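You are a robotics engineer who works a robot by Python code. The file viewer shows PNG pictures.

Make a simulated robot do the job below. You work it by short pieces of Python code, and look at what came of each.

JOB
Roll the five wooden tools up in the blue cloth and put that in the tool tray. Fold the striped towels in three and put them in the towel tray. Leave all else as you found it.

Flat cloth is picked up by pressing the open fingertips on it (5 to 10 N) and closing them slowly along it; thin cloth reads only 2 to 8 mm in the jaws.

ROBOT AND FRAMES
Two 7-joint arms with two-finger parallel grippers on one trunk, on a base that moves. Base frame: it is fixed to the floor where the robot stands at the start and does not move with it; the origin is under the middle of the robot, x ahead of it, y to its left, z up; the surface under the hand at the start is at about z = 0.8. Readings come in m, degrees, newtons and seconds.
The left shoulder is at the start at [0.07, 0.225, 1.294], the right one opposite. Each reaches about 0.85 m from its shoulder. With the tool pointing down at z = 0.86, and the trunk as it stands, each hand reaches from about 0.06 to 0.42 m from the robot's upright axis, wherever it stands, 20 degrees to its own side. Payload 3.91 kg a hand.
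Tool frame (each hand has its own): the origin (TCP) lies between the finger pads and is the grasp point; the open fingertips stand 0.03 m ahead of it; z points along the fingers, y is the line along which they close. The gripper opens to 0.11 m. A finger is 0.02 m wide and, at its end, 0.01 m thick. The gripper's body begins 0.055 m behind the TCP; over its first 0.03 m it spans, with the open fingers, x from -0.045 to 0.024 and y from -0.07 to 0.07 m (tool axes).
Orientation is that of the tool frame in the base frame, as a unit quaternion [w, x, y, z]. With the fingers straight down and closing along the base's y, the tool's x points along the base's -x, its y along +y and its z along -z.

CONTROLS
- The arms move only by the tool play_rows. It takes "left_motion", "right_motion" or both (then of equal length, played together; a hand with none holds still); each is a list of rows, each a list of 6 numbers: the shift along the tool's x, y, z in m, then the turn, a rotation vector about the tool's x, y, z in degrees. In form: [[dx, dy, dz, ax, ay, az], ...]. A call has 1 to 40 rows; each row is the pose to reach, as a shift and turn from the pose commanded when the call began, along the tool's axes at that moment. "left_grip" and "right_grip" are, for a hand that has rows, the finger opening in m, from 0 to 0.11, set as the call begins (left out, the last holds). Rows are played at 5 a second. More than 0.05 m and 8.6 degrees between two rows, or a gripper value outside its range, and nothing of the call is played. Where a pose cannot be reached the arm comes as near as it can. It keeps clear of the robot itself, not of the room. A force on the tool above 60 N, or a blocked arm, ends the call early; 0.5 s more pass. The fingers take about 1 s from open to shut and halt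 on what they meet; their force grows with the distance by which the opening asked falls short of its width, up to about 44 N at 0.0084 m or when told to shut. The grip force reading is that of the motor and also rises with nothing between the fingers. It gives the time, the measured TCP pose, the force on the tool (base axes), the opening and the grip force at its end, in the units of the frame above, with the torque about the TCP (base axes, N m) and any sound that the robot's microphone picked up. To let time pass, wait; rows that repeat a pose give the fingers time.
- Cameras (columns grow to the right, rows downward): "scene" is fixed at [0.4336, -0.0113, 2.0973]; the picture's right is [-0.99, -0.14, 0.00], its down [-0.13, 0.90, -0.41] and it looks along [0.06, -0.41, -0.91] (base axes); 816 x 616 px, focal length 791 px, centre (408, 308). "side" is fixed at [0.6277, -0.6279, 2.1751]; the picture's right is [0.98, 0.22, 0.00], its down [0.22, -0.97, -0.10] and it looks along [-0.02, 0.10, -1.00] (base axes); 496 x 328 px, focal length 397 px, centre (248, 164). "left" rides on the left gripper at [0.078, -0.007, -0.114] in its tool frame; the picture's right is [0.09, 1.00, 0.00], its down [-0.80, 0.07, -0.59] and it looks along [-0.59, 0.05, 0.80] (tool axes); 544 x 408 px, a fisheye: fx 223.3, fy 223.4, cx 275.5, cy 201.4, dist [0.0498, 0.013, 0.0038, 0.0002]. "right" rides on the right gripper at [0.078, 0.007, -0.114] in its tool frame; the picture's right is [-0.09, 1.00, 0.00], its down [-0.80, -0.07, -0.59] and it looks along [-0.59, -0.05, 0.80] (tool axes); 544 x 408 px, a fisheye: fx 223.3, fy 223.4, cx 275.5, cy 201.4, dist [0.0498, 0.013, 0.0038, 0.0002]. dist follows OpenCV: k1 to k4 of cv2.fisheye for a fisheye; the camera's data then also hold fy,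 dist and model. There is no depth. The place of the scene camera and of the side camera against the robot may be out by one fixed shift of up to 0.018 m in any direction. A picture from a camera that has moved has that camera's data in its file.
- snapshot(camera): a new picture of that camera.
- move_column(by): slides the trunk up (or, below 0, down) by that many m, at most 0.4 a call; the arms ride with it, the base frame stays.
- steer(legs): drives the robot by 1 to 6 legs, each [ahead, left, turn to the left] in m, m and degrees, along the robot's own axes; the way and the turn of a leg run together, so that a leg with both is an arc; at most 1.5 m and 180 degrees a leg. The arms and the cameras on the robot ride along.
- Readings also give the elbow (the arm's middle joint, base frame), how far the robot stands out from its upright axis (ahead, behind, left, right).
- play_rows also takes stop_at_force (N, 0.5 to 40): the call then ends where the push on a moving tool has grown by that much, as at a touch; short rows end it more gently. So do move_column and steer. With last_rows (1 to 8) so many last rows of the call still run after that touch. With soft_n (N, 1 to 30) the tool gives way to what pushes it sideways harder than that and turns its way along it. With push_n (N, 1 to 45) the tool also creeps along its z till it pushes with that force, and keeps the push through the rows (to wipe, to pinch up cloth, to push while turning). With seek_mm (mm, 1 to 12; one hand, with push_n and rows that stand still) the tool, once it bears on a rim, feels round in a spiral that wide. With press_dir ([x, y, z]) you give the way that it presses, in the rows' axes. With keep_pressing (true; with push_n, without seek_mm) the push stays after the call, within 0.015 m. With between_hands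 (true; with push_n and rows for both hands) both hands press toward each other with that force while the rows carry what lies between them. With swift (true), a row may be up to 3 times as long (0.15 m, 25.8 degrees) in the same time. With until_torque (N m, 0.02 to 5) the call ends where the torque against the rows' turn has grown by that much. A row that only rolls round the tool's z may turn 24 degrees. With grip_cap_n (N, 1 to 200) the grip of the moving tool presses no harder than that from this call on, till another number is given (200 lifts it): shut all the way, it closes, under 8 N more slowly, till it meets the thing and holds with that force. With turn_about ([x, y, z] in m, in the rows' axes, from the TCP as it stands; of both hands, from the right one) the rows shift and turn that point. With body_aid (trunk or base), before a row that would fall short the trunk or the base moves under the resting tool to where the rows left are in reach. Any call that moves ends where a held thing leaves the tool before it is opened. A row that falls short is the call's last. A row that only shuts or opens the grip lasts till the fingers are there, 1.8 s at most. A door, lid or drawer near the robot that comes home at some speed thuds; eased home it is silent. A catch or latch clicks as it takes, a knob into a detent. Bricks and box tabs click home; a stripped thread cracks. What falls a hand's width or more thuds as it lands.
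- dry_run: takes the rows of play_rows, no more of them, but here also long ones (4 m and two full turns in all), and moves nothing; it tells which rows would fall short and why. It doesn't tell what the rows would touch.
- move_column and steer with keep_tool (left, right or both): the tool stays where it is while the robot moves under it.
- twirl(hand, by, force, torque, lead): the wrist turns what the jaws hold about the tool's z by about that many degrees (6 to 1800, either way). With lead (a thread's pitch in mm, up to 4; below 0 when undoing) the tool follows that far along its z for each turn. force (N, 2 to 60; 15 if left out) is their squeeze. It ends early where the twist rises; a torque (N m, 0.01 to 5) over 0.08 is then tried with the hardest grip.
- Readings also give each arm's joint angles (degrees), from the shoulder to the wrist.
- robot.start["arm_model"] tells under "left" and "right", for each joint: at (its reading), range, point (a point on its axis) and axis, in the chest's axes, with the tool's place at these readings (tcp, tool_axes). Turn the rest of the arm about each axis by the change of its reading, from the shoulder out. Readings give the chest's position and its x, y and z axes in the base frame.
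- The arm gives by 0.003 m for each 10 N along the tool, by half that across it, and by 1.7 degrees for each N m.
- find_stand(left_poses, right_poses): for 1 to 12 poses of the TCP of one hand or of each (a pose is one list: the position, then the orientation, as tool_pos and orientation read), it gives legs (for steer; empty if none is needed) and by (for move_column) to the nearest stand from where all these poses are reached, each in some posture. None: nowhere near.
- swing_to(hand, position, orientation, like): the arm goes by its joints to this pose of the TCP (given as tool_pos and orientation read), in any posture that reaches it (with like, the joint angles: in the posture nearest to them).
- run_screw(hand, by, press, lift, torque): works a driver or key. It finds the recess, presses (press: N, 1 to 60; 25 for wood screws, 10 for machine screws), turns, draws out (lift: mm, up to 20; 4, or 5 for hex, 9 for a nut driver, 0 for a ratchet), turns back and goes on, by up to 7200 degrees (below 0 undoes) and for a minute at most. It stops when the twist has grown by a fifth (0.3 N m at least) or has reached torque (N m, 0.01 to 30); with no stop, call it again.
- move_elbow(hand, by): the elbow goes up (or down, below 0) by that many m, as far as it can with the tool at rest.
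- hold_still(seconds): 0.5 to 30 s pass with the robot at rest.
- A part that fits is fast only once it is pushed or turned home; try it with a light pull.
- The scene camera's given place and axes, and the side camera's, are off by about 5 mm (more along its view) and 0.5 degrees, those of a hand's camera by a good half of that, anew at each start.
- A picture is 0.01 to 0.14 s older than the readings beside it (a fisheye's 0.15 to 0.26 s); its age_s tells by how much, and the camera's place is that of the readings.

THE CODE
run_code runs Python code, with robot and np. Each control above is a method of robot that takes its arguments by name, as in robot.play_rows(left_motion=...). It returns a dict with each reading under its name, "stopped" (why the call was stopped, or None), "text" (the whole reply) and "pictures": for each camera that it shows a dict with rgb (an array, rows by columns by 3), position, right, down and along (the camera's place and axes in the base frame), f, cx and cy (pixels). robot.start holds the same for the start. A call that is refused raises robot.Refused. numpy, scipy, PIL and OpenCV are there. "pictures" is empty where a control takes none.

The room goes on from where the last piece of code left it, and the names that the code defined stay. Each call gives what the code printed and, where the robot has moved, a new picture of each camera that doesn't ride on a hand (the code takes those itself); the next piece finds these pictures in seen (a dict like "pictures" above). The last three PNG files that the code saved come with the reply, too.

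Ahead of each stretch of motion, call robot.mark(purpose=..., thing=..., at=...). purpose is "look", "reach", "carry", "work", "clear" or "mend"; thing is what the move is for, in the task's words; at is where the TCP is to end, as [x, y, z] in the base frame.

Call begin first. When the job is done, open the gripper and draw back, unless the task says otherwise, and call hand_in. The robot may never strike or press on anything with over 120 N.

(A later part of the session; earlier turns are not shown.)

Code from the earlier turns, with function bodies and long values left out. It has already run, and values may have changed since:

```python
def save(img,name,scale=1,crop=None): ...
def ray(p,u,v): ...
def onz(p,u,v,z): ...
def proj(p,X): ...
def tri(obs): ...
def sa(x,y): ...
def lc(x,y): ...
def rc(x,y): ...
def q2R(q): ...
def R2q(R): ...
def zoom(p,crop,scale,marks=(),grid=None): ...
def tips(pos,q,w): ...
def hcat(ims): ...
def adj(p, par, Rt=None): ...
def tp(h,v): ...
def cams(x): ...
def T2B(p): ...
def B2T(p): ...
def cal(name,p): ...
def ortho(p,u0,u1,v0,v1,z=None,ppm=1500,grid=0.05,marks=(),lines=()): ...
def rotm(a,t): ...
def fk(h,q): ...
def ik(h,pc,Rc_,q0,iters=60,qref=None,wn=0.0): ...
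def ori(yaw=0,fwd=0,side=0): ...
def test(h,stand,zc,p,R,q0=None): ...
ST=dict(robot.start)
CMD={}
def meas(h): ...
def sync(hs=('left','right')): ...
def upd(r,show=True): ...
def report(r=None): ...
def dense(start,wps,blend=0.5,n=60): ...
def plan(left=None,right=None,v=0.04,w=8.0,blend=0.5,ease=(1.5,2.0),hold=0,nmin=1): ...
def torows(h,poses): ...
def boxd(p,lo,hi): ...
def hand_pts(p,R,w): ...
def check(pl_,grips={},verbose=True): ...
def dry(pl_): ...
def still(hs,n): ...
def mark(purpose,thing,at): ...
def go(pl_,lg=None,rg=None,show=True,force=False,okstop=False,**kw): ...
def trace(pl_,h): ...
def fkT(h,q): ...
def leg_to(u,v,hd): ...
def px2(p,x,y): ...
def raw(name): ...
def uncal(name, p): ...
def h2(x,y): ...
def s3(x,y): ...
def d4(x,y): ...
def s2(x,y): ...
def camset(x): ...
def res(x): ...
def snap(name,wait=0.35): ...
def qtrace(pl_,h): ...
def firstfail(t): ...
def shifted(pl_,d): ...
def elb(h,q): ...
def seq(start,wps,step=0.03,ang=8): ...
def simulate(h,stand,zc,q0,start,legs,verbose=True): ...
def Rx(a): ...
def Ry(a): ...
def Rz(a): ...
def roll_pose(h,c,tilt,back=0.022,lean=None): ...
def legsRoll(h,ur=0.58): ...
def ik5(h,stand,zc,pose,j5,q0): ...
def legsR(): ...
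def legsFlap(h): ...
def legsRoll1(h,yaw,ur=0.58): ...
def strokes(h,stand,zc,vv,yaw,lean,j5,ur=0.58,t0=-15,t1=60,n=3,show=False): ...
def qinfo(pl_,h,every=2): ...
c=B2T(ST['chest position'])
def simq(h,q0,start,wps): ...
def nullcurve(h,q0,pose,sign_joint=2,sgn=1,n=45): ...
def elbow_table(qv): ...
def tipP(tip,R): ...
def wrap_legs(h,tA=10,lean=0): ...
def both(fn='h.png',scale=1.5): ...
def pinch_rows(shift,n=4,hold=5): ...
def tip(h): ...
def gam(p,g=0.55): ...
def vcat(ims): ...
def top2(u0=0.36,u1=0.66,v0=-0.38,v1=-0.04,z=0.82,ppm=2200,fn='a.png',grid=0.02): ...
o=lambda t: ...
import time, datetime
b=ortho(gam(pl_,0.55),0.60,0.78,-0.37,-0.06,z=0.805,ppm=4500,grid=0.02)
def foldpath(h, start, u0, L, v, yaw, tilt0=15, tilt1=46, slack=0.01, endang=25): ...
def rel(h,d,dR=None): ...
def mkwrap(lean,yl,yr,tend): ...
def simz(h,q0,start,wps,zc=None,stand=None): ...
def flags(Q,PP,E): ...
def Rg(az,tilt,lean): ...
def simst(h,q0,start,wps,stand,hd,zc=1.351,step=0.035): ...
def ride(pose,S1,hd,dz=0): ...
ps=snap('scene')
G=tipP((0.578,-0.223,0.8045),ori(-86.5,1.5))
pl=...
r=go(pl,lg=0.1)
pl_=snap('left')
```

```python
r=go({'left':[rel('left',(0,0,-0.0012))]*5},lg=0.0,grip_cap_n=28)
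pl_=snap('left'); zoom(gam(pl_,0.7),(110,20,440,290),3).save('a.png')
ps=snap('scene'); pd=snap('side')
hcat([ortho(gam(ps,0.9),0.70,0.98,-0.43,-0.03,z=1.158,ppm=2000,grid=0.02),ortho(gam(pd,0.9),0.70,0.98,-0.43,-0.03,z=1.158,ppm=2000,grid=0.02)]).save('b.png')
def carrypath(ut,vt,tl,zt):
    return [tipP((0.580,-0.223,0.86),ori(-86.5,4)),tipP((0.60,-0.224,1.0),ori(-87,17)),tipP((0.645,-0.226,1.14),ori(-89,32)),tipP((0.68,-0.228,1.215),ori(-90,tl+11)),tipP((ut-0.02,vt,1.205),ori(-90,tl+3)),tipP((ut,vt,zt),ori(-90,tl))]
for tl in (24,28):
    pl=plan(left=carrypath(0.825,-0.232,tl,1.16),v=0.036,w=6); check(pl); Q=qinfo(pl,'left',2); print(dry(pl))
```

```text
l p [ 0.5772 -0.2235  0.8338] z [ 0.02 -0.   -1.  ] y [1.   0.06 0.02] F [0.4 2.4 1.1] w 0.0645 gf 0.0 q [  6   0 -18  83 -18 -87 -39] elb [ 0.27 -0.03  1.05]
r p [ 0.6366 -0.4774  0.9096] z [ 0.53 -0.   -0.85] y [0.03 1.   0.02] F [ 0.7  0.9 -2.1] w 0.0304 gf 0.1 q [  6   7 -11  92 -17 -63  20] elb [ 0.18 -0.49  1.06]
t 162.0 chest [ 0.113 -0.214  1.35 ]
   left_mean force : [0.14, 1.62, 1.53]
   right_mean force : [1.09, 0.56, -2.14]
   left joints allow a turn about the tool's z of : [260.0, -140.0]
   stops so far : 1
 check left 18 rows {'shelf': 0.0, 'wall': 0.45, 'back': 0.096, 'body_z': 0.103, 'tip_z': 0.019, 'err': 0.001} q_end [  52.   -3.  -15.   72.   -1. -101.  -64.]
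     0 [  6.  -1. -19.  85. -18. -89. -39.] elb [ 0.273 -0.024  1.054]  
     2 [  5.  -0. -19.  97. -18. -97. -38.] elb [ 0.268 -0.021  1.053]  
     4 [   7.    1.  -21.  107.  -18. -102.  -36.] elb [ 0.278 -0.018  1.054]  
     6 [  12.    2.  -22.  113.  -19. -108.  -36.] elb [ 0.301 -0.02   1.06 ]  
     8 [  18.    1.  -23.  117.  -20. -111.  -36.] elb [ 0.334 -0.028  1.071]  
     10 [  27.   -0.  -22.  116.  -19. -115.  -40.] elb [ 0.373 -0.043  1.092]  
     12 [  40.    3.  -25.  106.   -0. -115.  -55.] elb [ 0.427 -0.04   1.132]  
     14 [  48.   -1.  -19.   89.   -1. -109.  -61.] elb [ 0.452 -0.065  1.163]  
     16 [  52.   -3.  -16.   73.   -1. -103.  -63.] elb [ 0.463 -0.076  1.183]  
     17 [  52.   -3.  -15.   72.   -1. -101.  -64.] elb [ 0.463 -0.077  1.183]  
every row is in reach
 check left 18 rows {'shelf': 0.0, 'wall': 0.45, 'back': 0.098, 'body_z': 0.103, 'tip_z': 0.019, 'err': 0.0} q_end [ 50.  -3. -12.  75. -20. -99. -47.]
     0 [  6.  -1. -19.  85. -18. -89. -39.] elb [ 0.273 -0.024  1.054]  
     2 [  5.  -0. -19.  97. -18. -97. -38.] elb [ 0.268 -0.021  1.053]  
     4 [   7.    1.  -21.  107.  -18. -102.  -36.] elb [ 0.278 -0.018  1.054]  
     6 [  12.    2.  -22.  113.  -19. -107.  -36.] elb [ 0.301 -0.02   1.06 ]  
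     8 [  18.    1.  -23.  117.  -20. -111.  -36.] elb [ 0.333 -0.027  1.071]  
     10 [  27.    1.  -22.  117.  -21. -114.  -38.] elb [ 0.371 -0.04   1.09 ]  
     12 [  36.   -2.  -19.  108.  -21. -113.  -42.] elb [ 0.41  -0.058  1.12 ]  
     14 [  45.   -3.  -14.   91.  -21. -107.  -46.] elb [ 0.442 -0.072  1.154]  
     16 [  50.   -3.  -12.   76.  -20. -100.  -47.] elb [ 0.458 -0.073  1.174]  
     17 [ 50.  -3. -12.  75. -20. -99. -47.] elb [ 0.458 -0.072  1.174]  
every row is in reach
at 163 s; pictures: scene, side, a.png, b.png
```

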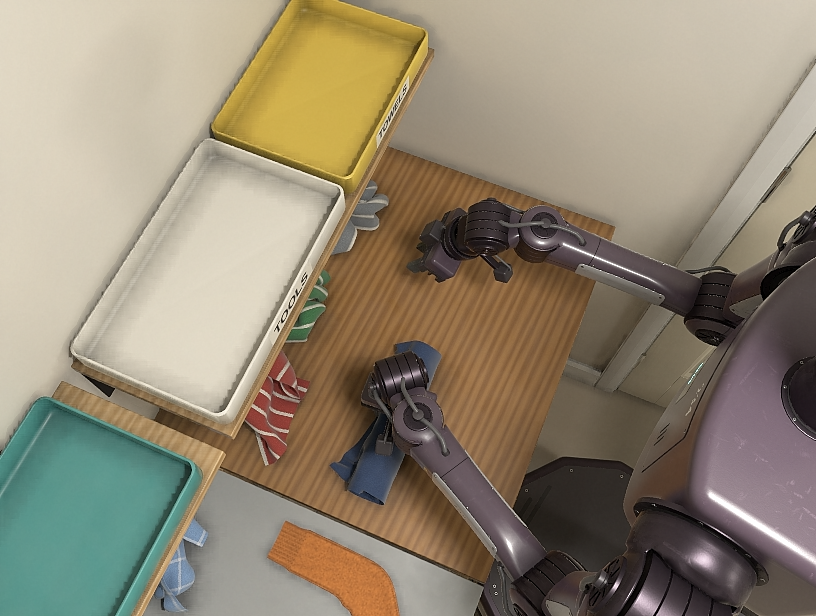

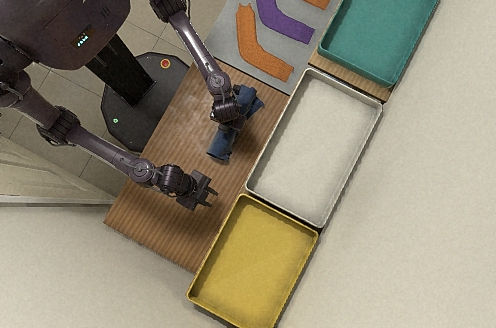

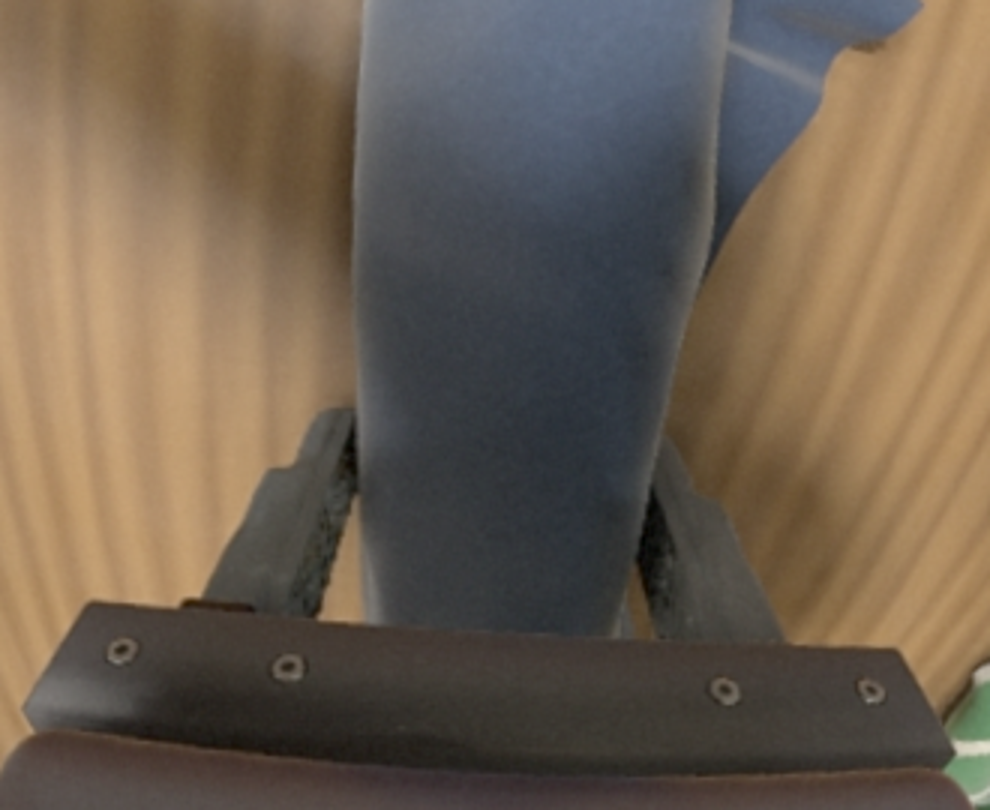

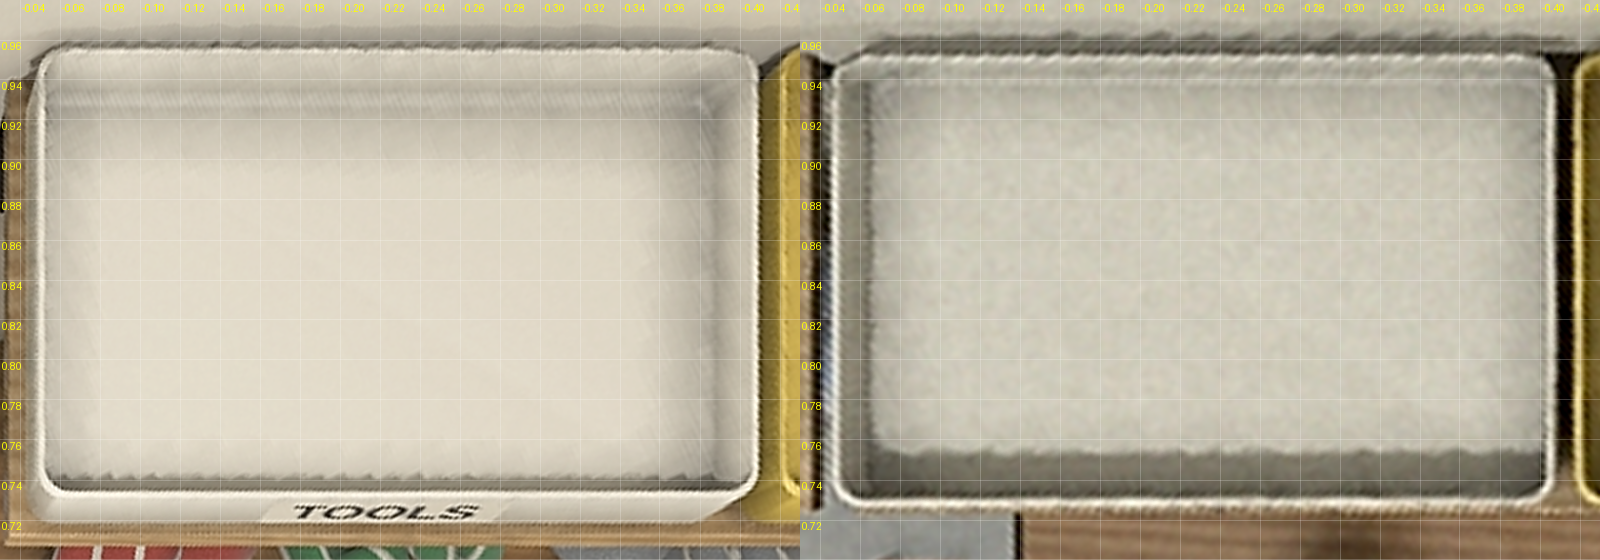

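```python
r=robot.snapshot(camera='left'); print({k:r[k] for k in r if 'left_' in k})
pl_=snap('left'); zoom(gam(pl_,0.7),(110,20,440,290),3).save('a.png')
pr=snap('right'); zoom(gam(pr,0.7),(60,0,544,300),3).save('b.png')
```

```text
{}
at 165 s; pictures: a.png, b.png
```

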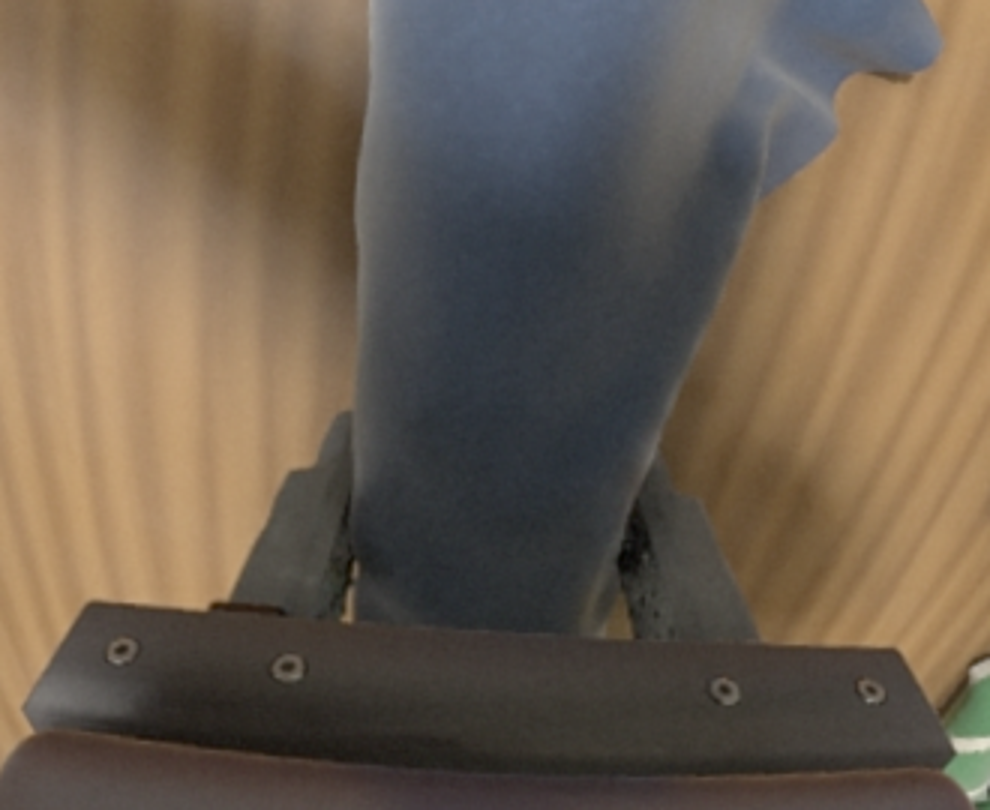

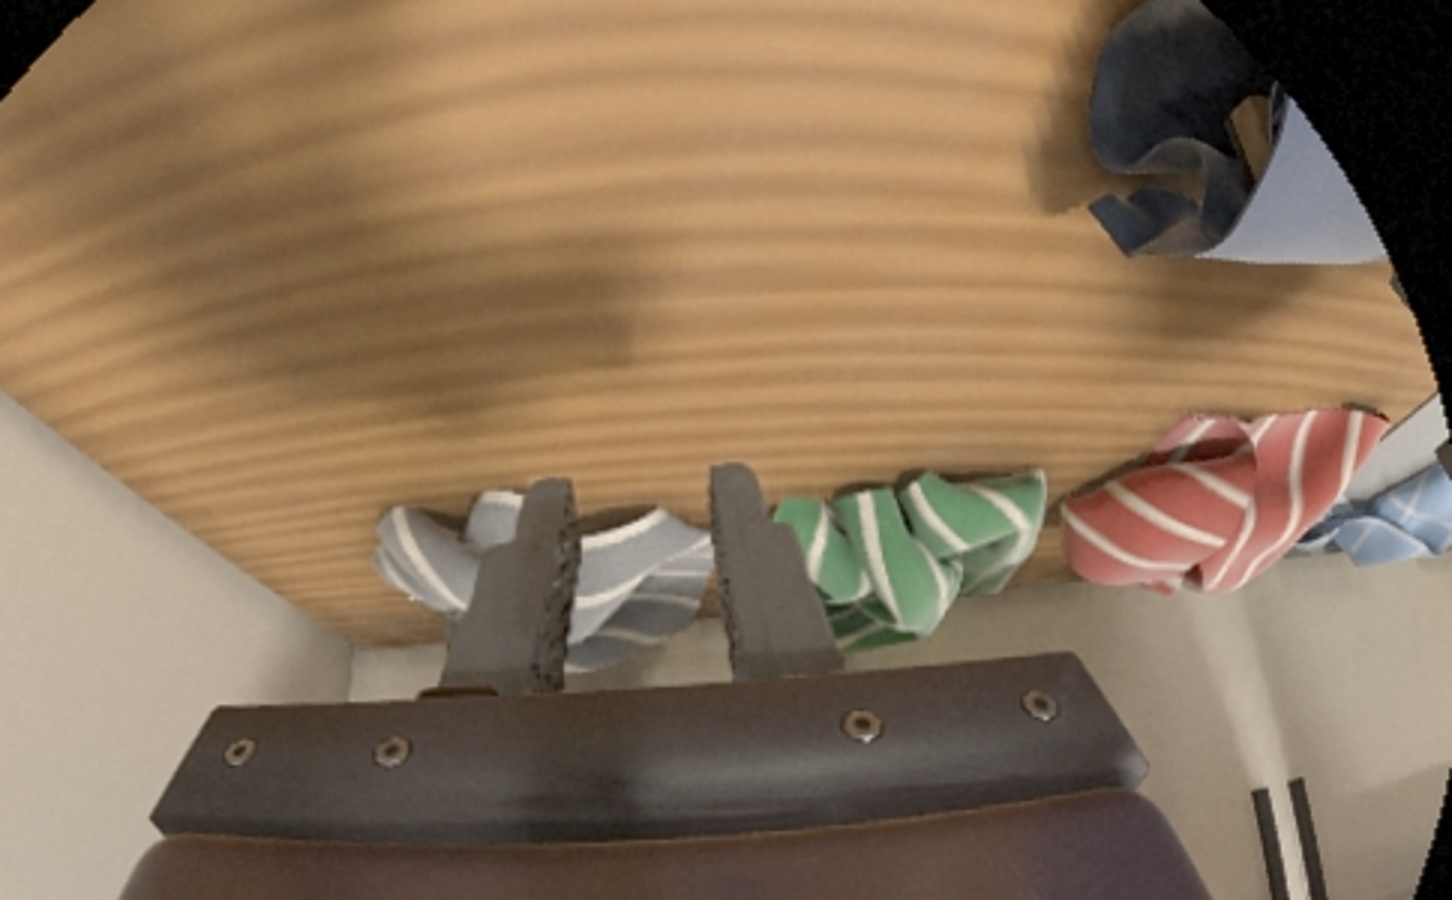

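```python
mark('carry','rolled-up cloth with the tools',(0.81,-0.232,1.165))
pl=plan(left=[tipP((0.579,-0.223,0.845),ori(-86.5,4))],v=0.018,hold=1)
r=go(pl)
pl_=snap('left'); zoom(gam(pl_,0.7),(110,0,440,290),3).save('a.png')
pr=snap('right'); zoom(gam(pr,0.5),(360,0,544,200),5).save('b.png')
ps=snap('scene'); zoom(gam(ps,0.6),(300,320,470,530),5).save('c.png')
```

```text
l p [ 0.5768 -0.2239  0.8749] z [ 0.07 -0.   -1.  ] y [1.   0.06 0.07] F [-1.2  1.8  0.3] w 0.0549 gf 24.7 q [  5   0 -18  91 -18 -92 -38] elb [ 0.26 -0.02  1.05]
r p [ 0.6367 -0.4775  0.9096] z [ 0.53 -0.   -0.85] y [0.03 1.   0.02] F [ 0.7  1.2 -2. ] w 0.0304 gf 0.1 q [  6   7 -11  92 -17 -63  20] elb [ 0.18 -0.49  1.06]
t 166.1 chest [ 0.113 -0.214  1.35 ]
   left joints allow a turn about the tool's z of : [190.0, -290.0]
   stops so far : 1
at 166 s; pictures: scene, side, a.png, b.png, c.png
```

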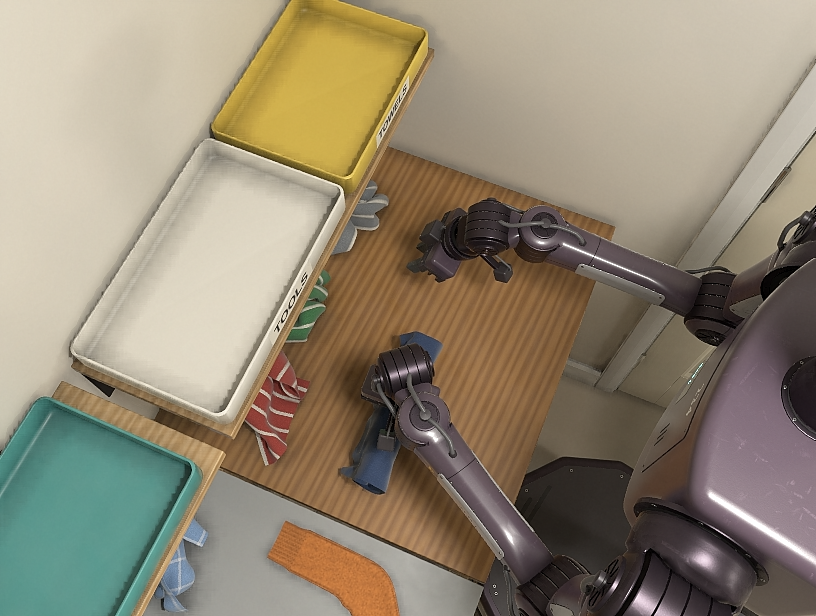

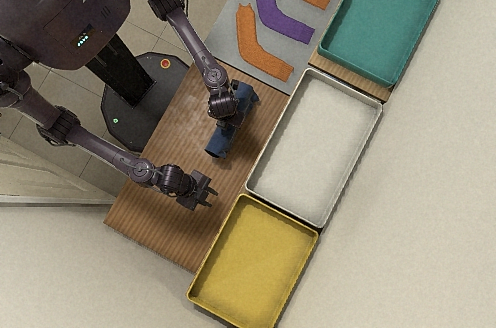

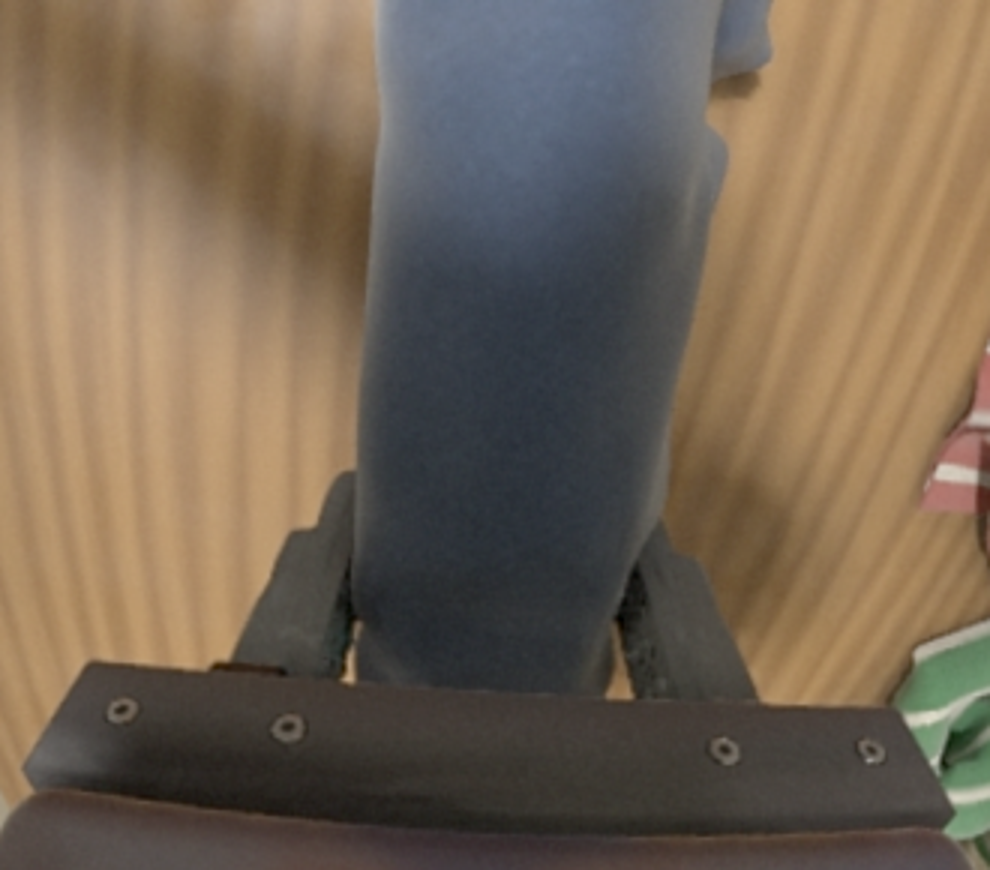

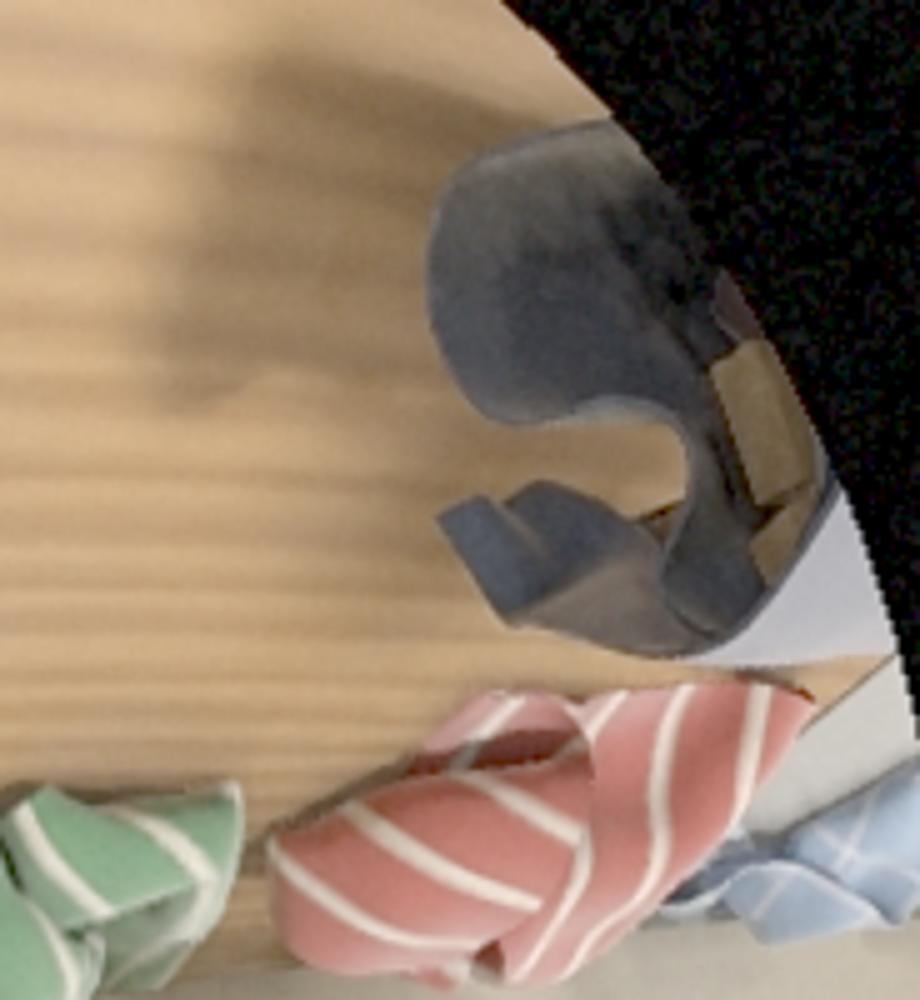

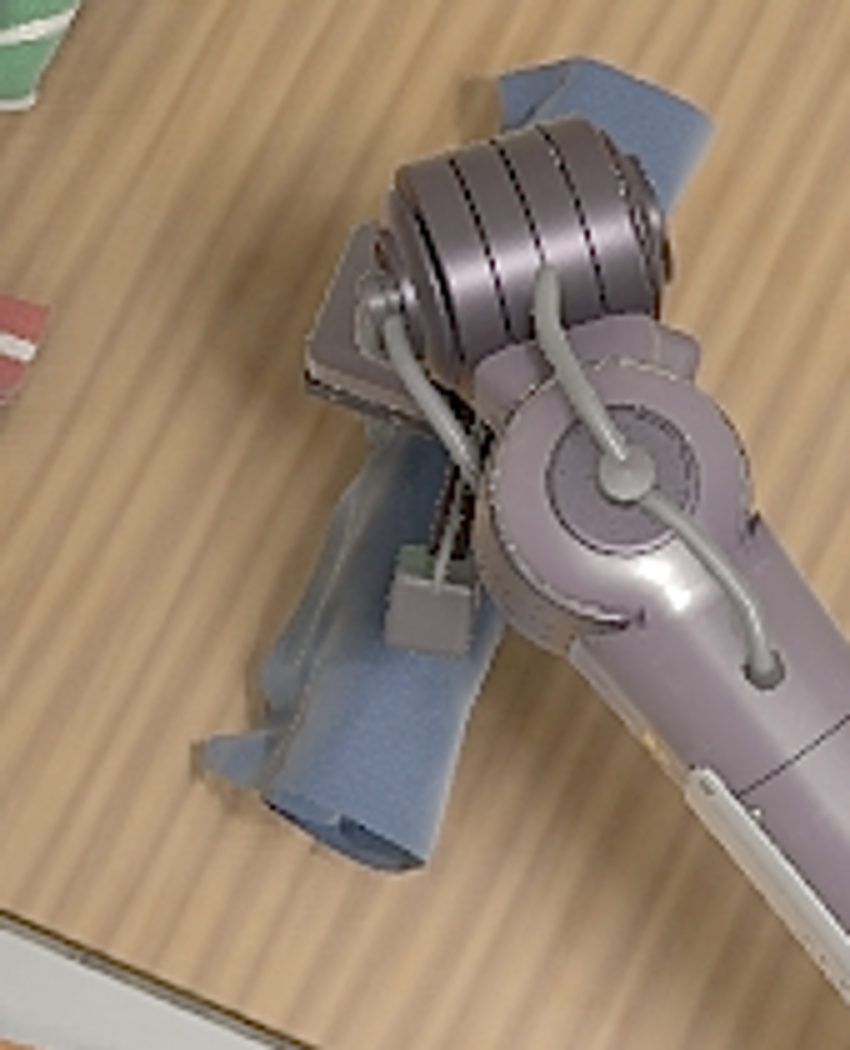

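```python
W=[tipP((0.595,-0.224,0.98),ori(-96,17)),tipP((0.635,-0.226,1.14),ori(-97,35)),tipP((0.675,-0.229,1.222),ori(-95,41)),tipP((0.81,-0.233,1.215),ori(-90,31)),tipP((0.83,-0.233,1.16),ori(-90,28))]
pl=plan(left=W,v=0.034,w=6,hold=1); check(pl,{'left':0.055}); Q=qinfo(pl,'left',2)
for p,R in pl['left']: print((p+R[:,2]*0.03).round(3)[[0,2]],end=' ')
assert Q[:,5].min()>-114.5
r=go(pl)
pl_=snap('left'); zoom(gam(pl_,0.7),(60,0,500,300),2).save('a.png')
ps=snap('scene'); pd=snap('side')
hcat([ortho(gam(ps,0.9),0.70,0.98,-0.43,-0.03,z=1.165,ppm=2000,grid=0.02),ortho(gam(pd,0.9),0.70,0.98,-0.43,-0.03,z=1.165,ppm=2000,grid=0.02)]).save('b.png')
```

```text
check left 19 rows {'shelf': 0.0, 'wall': 0.449, 'back': 0.097, 'body_z': 0.139, 'tip_z': 0.058, 'err': 0.0} q_end [ 51.  -3. -12.  73. -20. -99. -47.]
     0 [  5.   0. -20.  93. -18. -93. -38.] elb [ 0.268 -0.018  1.053]  
     2 [  6.   2. -21. 104. -20. -99. -39.] elb [ 0.272 -0.011  1.053]  
     4 [   8.    3.  -23.  112.  -22. -104.  -40.] elb [ 0.286 -0.01   1.056]  
     6 [  14.    3.  -24.  117.  -23. -108.  -40.] elb [ 0.312 -0.013  1.063]  
     8 [  21.    3.  -24.  120.  -24. -112.  -40.] elb [ 0.346 -0.023  1.076]  
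     10 [  30.    1.  -23.  118.  -24. -114.  -42.] elb [ 0.384 -0.042  1.098]  
     12 [  39.   -2.  -18.  105.  -23. -112.  -45.] elb [ 0.421 -0.063  1.13 ]  
     14 [  48.   -4.  -13.   87.  -21. -107.  -47.] elb [ 0.45  -0.075  1.165]  
     16 [  51.   -3.  -12.   74.  -20. -100.  -47.] elb [ 0.461 -0.074  1.178]  
     18 [ 51.  -3. -12.  73. -20. -99. -47.] elb [ 0.461 -0.073  1.178]  
[0.581 0.862] [0.585 0.896] [0.589 0.929] [0.595 0.963] [0.601 0.997] [0.608 1.031] [0.616 1.065] [0.625 1.098] [0.636 1.132] [0.648 1.164] [0.664 1.195] [0.692 1.213] [0.724 1.219] [0.757 1.217] [0.789 1.211] [0.816 1.194] [0.827 1.17 ] [0.83 1.16] [0.83 1.16] l p [ 0.8145 -0.2333  1.187 ] z [ 0.47 -0.   -0.88] y [ 0.88 -0.    0.47] F [-0.8  2.8 -3.8] w 0.0539 gf 24.9 q [ 50  -3 -12  75 -20 -99 -48] elb [ 0.46 -0.07  1.17]
r p [ 0.6369 -0.4775  0.9102] z [ 0.53 -0.   -0.85] y [0.03 1.   0.02] F [ 0.9  2.2 -2.1] w 0.0304 gf 0.0 q [  6   7 -11  92 -17 -63  20] elb [ 0.17 -0.49  1.06]
t 171.4 chest [ 0.115 -0.214  1.35 ]
   left joints allow a turn about the tool's z of : [180.0, -30.0]
   stops so far : 1
at 172 s; pictures: scene, side, a.png, b.png
```

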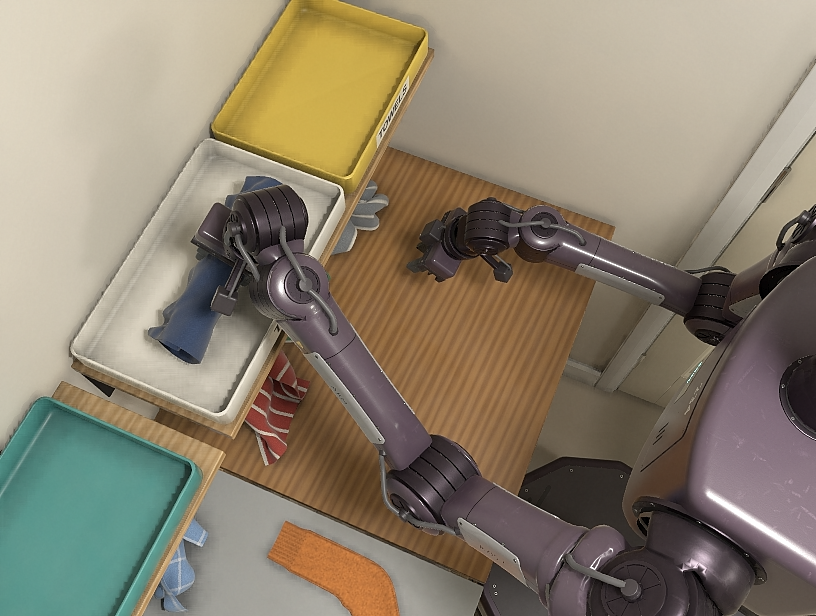

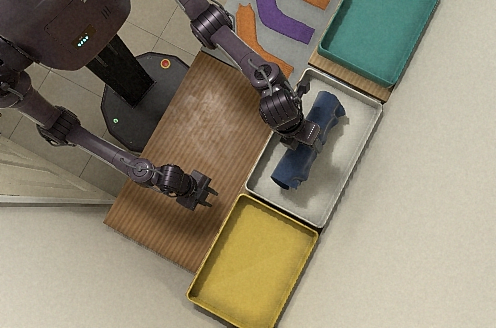

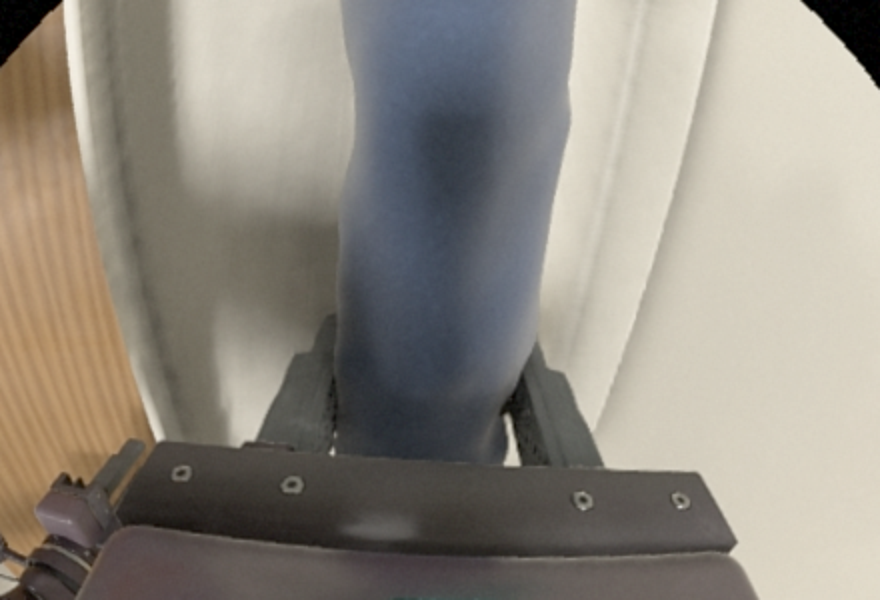

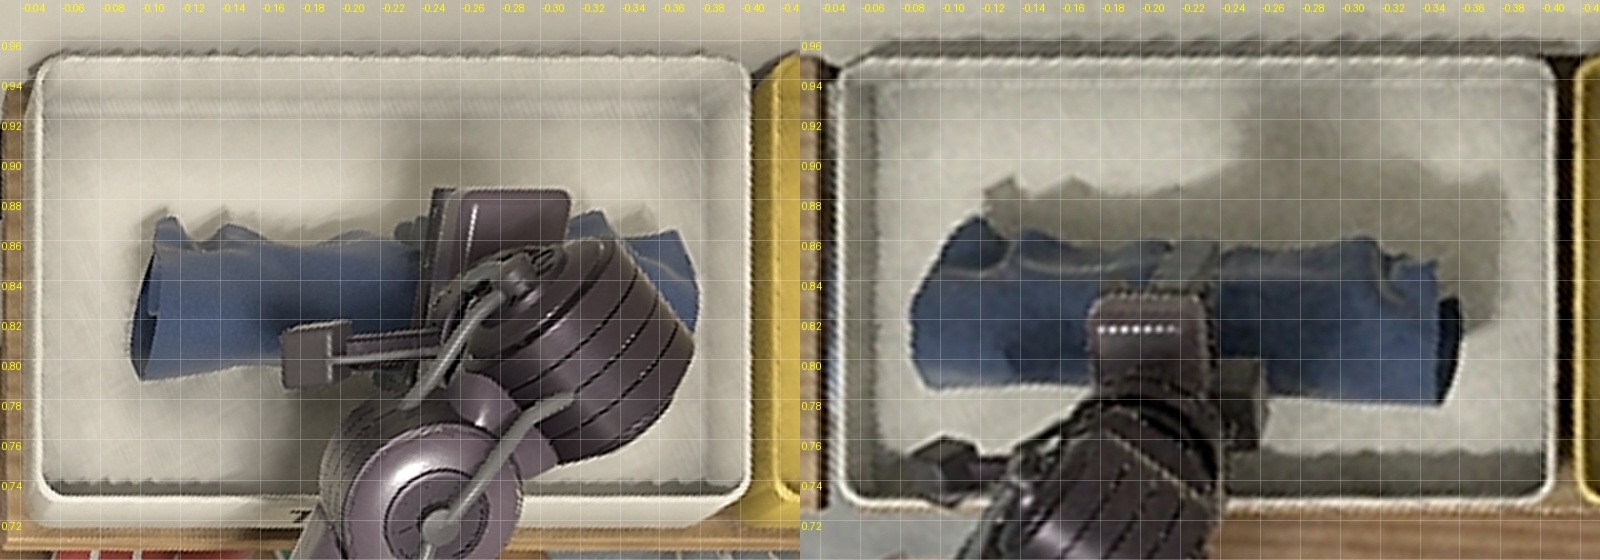

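```python
pl=plan(left=[tipP((0.832,-0.233,1.142),ori(-90,22)),tipP((0.832,-0.233,1.126),ori(-90,20))],v=0.005,w=3,ease=(0.5,1)); check(pl,{'left':0.055}); Q=qinfo(pl,'left',3)
r=go(pl,stop_at_force=6,okstop=True)
print(tip('left'), hand_pts(*CMD['left'],0.054)[0][:,2].min())
pl_=snap('left'); zoom(gam(pl_,0.7),(60,0,500,300),2).save('a.png')
```

```text
check left 7 rows {'shelf': 0.0, 'wall': 0.449, 'back': 0.089, 'body_z': 0.319, 'tip_z': 0.313, 'err': 0.0} q_end [ 54.  -5.  -9.  64. -19. -99. -50.]
     0 [ 52.  -3. -12.  72. -20. -99. -48.] elb [ 0.463 -0.076  1.179]  
     3 [  53.   -5.   -9.   66.  -20. -100.  -49.] elb [ 0.466 -0.083  1.187]  
     6 [ 54.  -5.  -9.  64. -19. -99. -50.] elb [ 0.466 -0.084  1.188]  
STOPPED: stopped in row 7 (left hand): the force on the tool changed by as much as was asked; the commanded pose now lies on the row's line, as far along as the tool got
l p [ 0.8209 -0.2345  1.1634] z [ 0.36  0.   -0.93] y [0.93 0.   0.36] F [-0.1  3.9 -0.9] w 0.0539 gf 24.5 q [  53   -5   -9   67  -20 -101  -50] elb [ 0.46 -0.09  1.19]
r p [ 0.6369 -0.4777  0.9101] z [ 0.53 -0.   -0.85] y [0.03 1.   0.02] F [ 1.4  1.7 -2.6] w 0.0304 gf 0.1 q [  6   7 -11  92 -17 -63  20] elb [ 0.17 -0.49  1.06]
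t 176.2 chest [ 0.115 -0.214  1.35 ]
   left joints allow a turn about the tool's z of : [180.0, -30.0]
   stops so far : 1
   stopped in row 7 (left hand) : the force on the tool changed by as much as was asked; the commanded pose now lies on the row's line, as far along as the tool got
[ 0.8316 -0.2345  1.1354] 1.1221732684247843
at 177 s; pictures: scene, side, a.png
```

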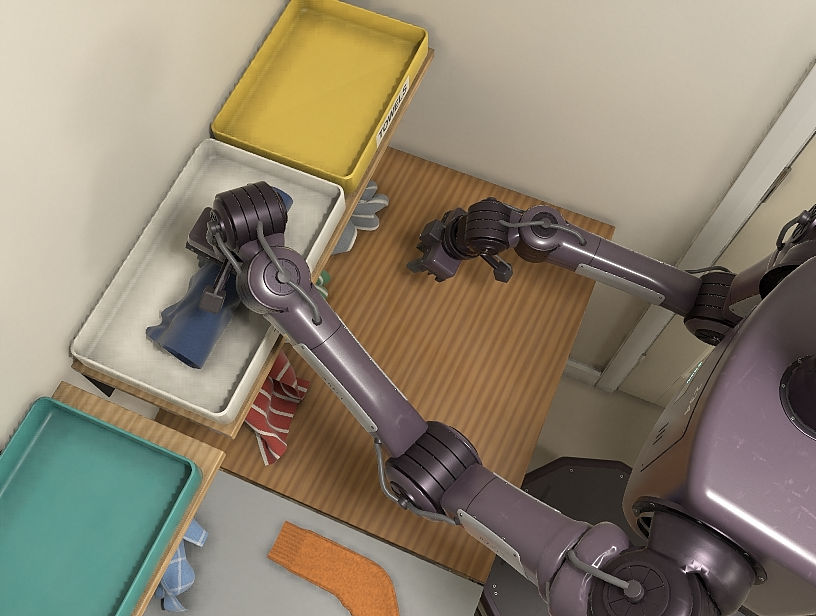

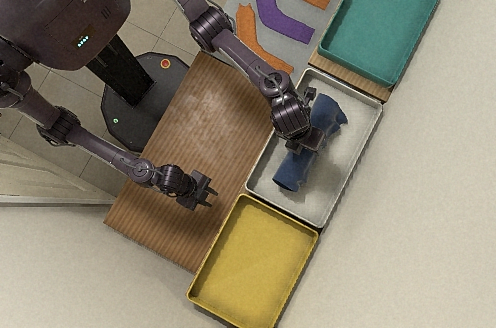

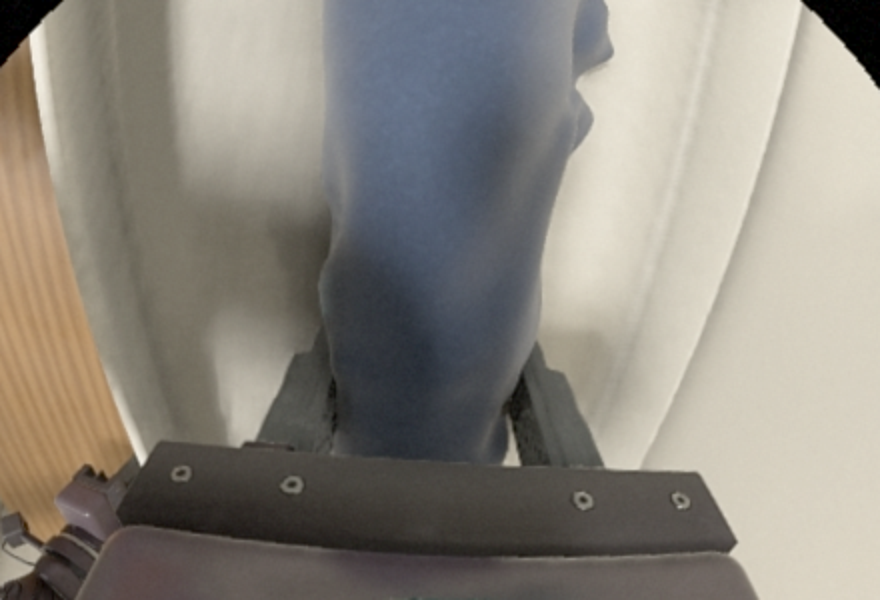

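```python
p0,R0=CMD['left']; y=R0[:,1]
a=(p0+y*0.008+[0,0,0.005],R0)
pl=plan(left=[(a[0]+[-0.012,0,0.045],Ry(-5)@R0),(a[0]+[-0.03,0.0,0.085],Ry(-14)@R0),((0.70,-0.215,1.255),ori(-90,43))],v=0.03,w=6) if False else None
CMDsave=CMD['left']; CMD['left']=a
pl=plan(left=[(a[0]+[-0.012,0,0.045],Ry(-5)@R0),(a[0]+[-0.04,0.003,0.088],Ry(-15)@R0),((0.69,-0.215,1.245),ori(-90,45))],v=0.03,w=6)
CMD['left']=CMDsave
pl['left']=[((p0+a[0])/2,R0),a,a]+pl['left']
check(pl,{'left':0.096}); Q=qinfo(pl,'left',2)
for p,R in pl['left']: t=hand_pts(p,R,0.096)[0]; print(t[t[:,2].argmin()].round(3)[[0,2]],end=' ')
print(dry(pl))
```

```text
check left 11 rows {'shelf': 0.0, 'wall': 0.447, 'back': 0.067, 'body_z': 0.255, 'tip_z': 0.319, 'err': 0.0} q_end [  35.    5.  -21.  114.  -22. -108.  -38.]
     0 [  55.   -5.   -9.   64.  -19. -100.  -50.] elb [ 0.47  -0.085  1.194]  
     2 [  56.   -5.   -9.   63.  -19. -100.  -50.] elb [ 0.473 -0.086  1.199]  
     4 [  55.   -5.  -10.   71.  -20. -103.  -49.] elb [ 0.47  -0.084  1.194]  
     6 [  49.   -2.  -14.   89.  -21. -105.  -45.] elb [ 0.456 -0.068  1.167]  
     8 [  40.    2.  -19.  106.  -22. -107.  -41.] elb [ 0.427 -0.043  1.13 ]  
     10 [  35.    5.  -21.  114.  -22. -108.  -38.] elb [ 0.412 -0.025  1.115]  
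[0.781 1.119] [0.785 1.123] [0.785 1.123] [0.782 1.135] [0.777 1.16 ] [0.768 1.183] [0.749 1.194] [0.724 1.193] [0.698 1.188] [0.678 1.184] [0.67  1.183] every row is in reach
at 179 s; pictures: scene, side
```

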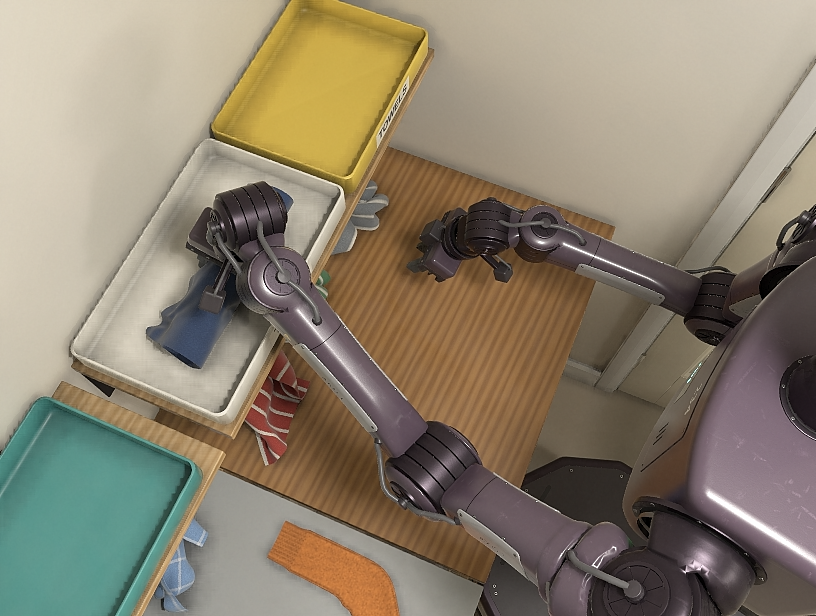

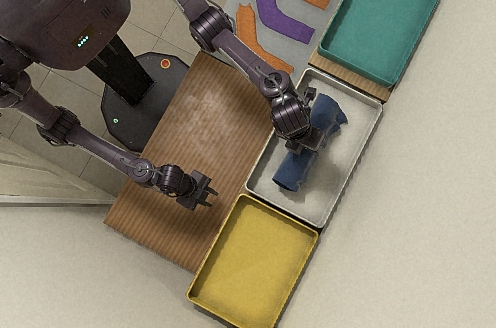

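```python
mark('clear','rolled-up cloth with the tools',pl['left'][-1][0])
r=go(pl,lg=0.096); sync()
pl_=snap('left'); zoom(gam(pl_,0.7),(60,0,500,300),2).save('a.png')
ps=snap('scene'); pd=snap('side')
hcat([ortho(gam(ps,0.7),0.70,0.98,-0.43,-0.03,z=1.145,ppm=2200,grid=0.02),ortho(gam(pd,0.7),0.70,0.98,-0.43,-0.03,z=1.145,ppm=2200,grid=0.02)]).save('b.png')
```

```text
l p [ 0.6895 -0.2145  1.2459] z [ 0.7  -0.   -0.71] y [ 0.71 -0.    0.7 ] F [-0.2  3.4 -0.5] w 0.0958 gf 0.1 q [  34    4  -20  115  -23 -109  -39] elb [ 0.41 -0.03  1.11]
r p [ 0.637  -0.4775  0.91  ] z [ 0.53 -0.   -0.85] y [0.03 1.   0.02] F [ 1.1  1.5 -2.2] w 0.0304 gf 0.0 q [  6   7 -11  92 -17 -63  20] elb [ 0.18 -0.49  1.06]
t 181.5 chest [ 0.114 -0.214  1.35 ]
   left joints allow a turn about the tool's z of : [120.0, 0.0]
   stops so far : 1
at 182 s; pictures: scene, side, a.png, b.png
```

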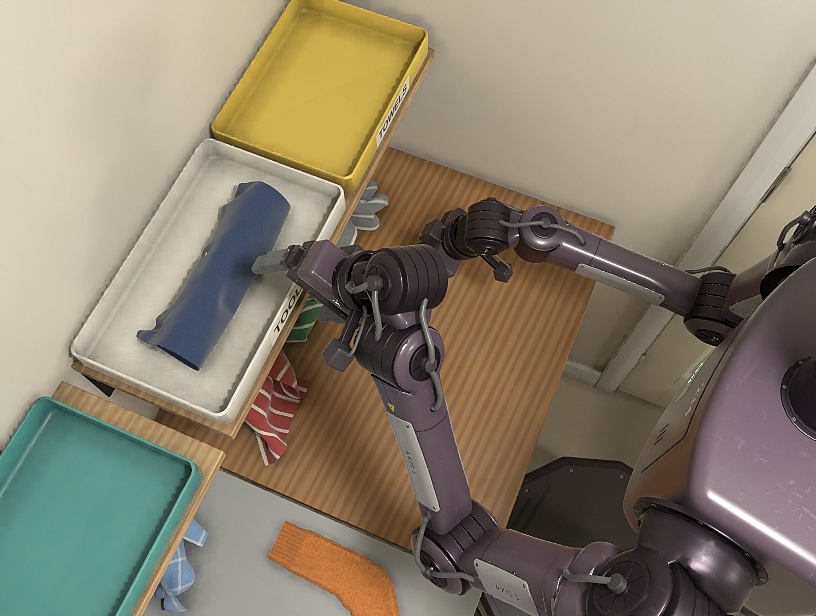

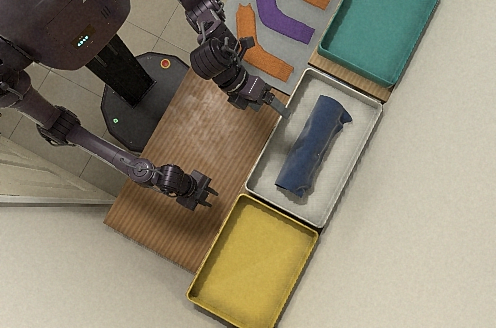

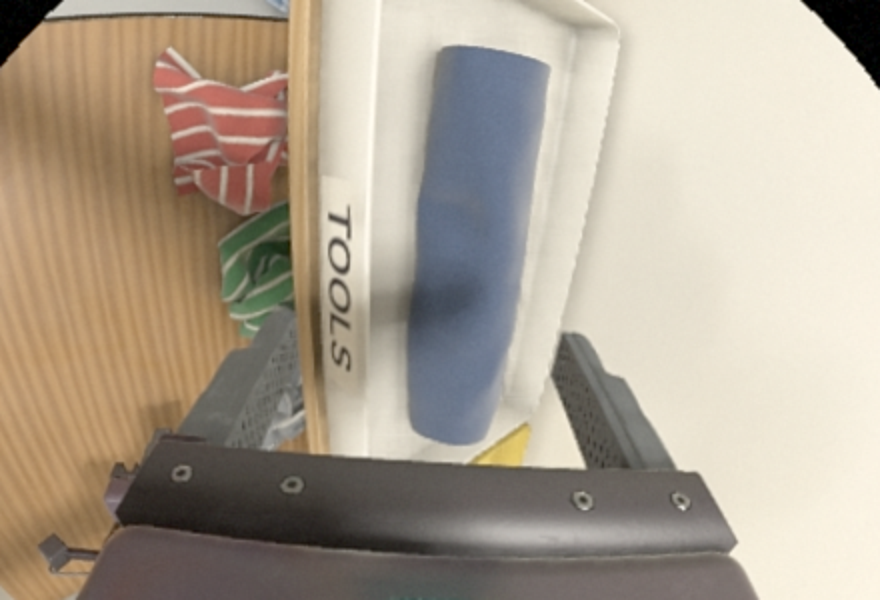

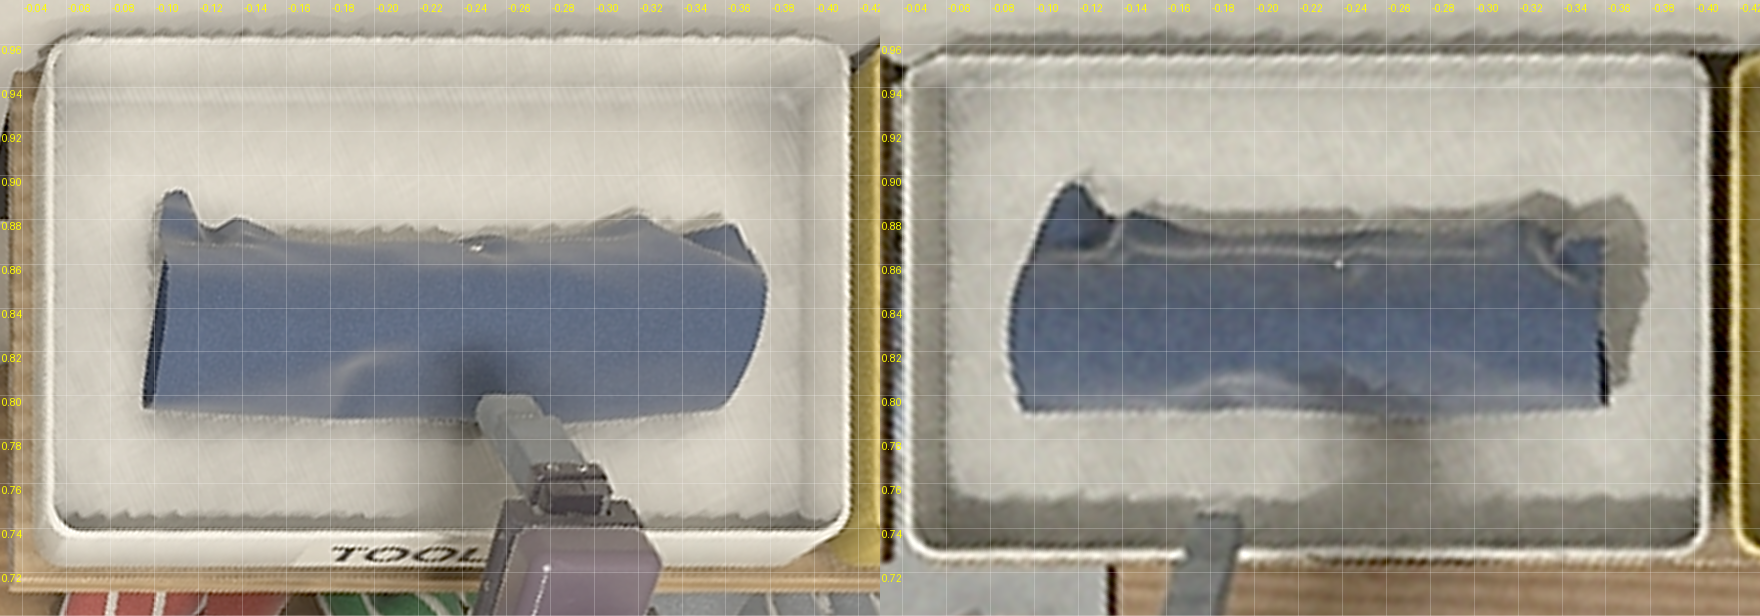

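```python
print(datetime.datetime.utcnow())
pr=snap('right'); pl_=snap('left'); ps=snap('scene')
a=ortho(gam(ps,0.8),0.70,0.90,-0.66,-0.03,z=0.81,ppm=2600,grid=0.02)
b=ortho(gam(pl_,0.8),0.70,0.90,-0.66,-0.03,z=0.81,ppm=2600,grid=0.02)
c=ortho(gam(pr,0.8),0.70,0.90,-0.66,-0.03,z=0.81,ppm=2600,grid=0.02)
vcat([a,b,c]).save('a.png')
hcat([zoom(gam(ps,0.8),(235,340,325,475),7),zoom(gam(pl_,0.8),(125,10,215,145),7)]).save('b.png')
```

```text
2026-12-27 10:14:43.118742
Traceback (most recent call last):
  File "code115", line 2, in <module>
    pr=snap('right'); pl_=snap('left'); ps=snap('scene')
  File "code23", line 13, in snap
    return cal(name,robot.snapshot(camera=name)['pictures'][name])
  File "code6", line 11, in cal
    A=np.stack([p['right'],p['down'],p['along']],1); B=np.stack([ref['right'],ref['down'],ref['along']],1)
                                                                 ~~~^^^^^^^^^
IndexError: only integers, slices (`:`), ellipsis (`...`), numpy.newaxis (`None`) and integer or boolean arrays are valid indices
at 182 s; pictures: none, as the robot has not moved
```

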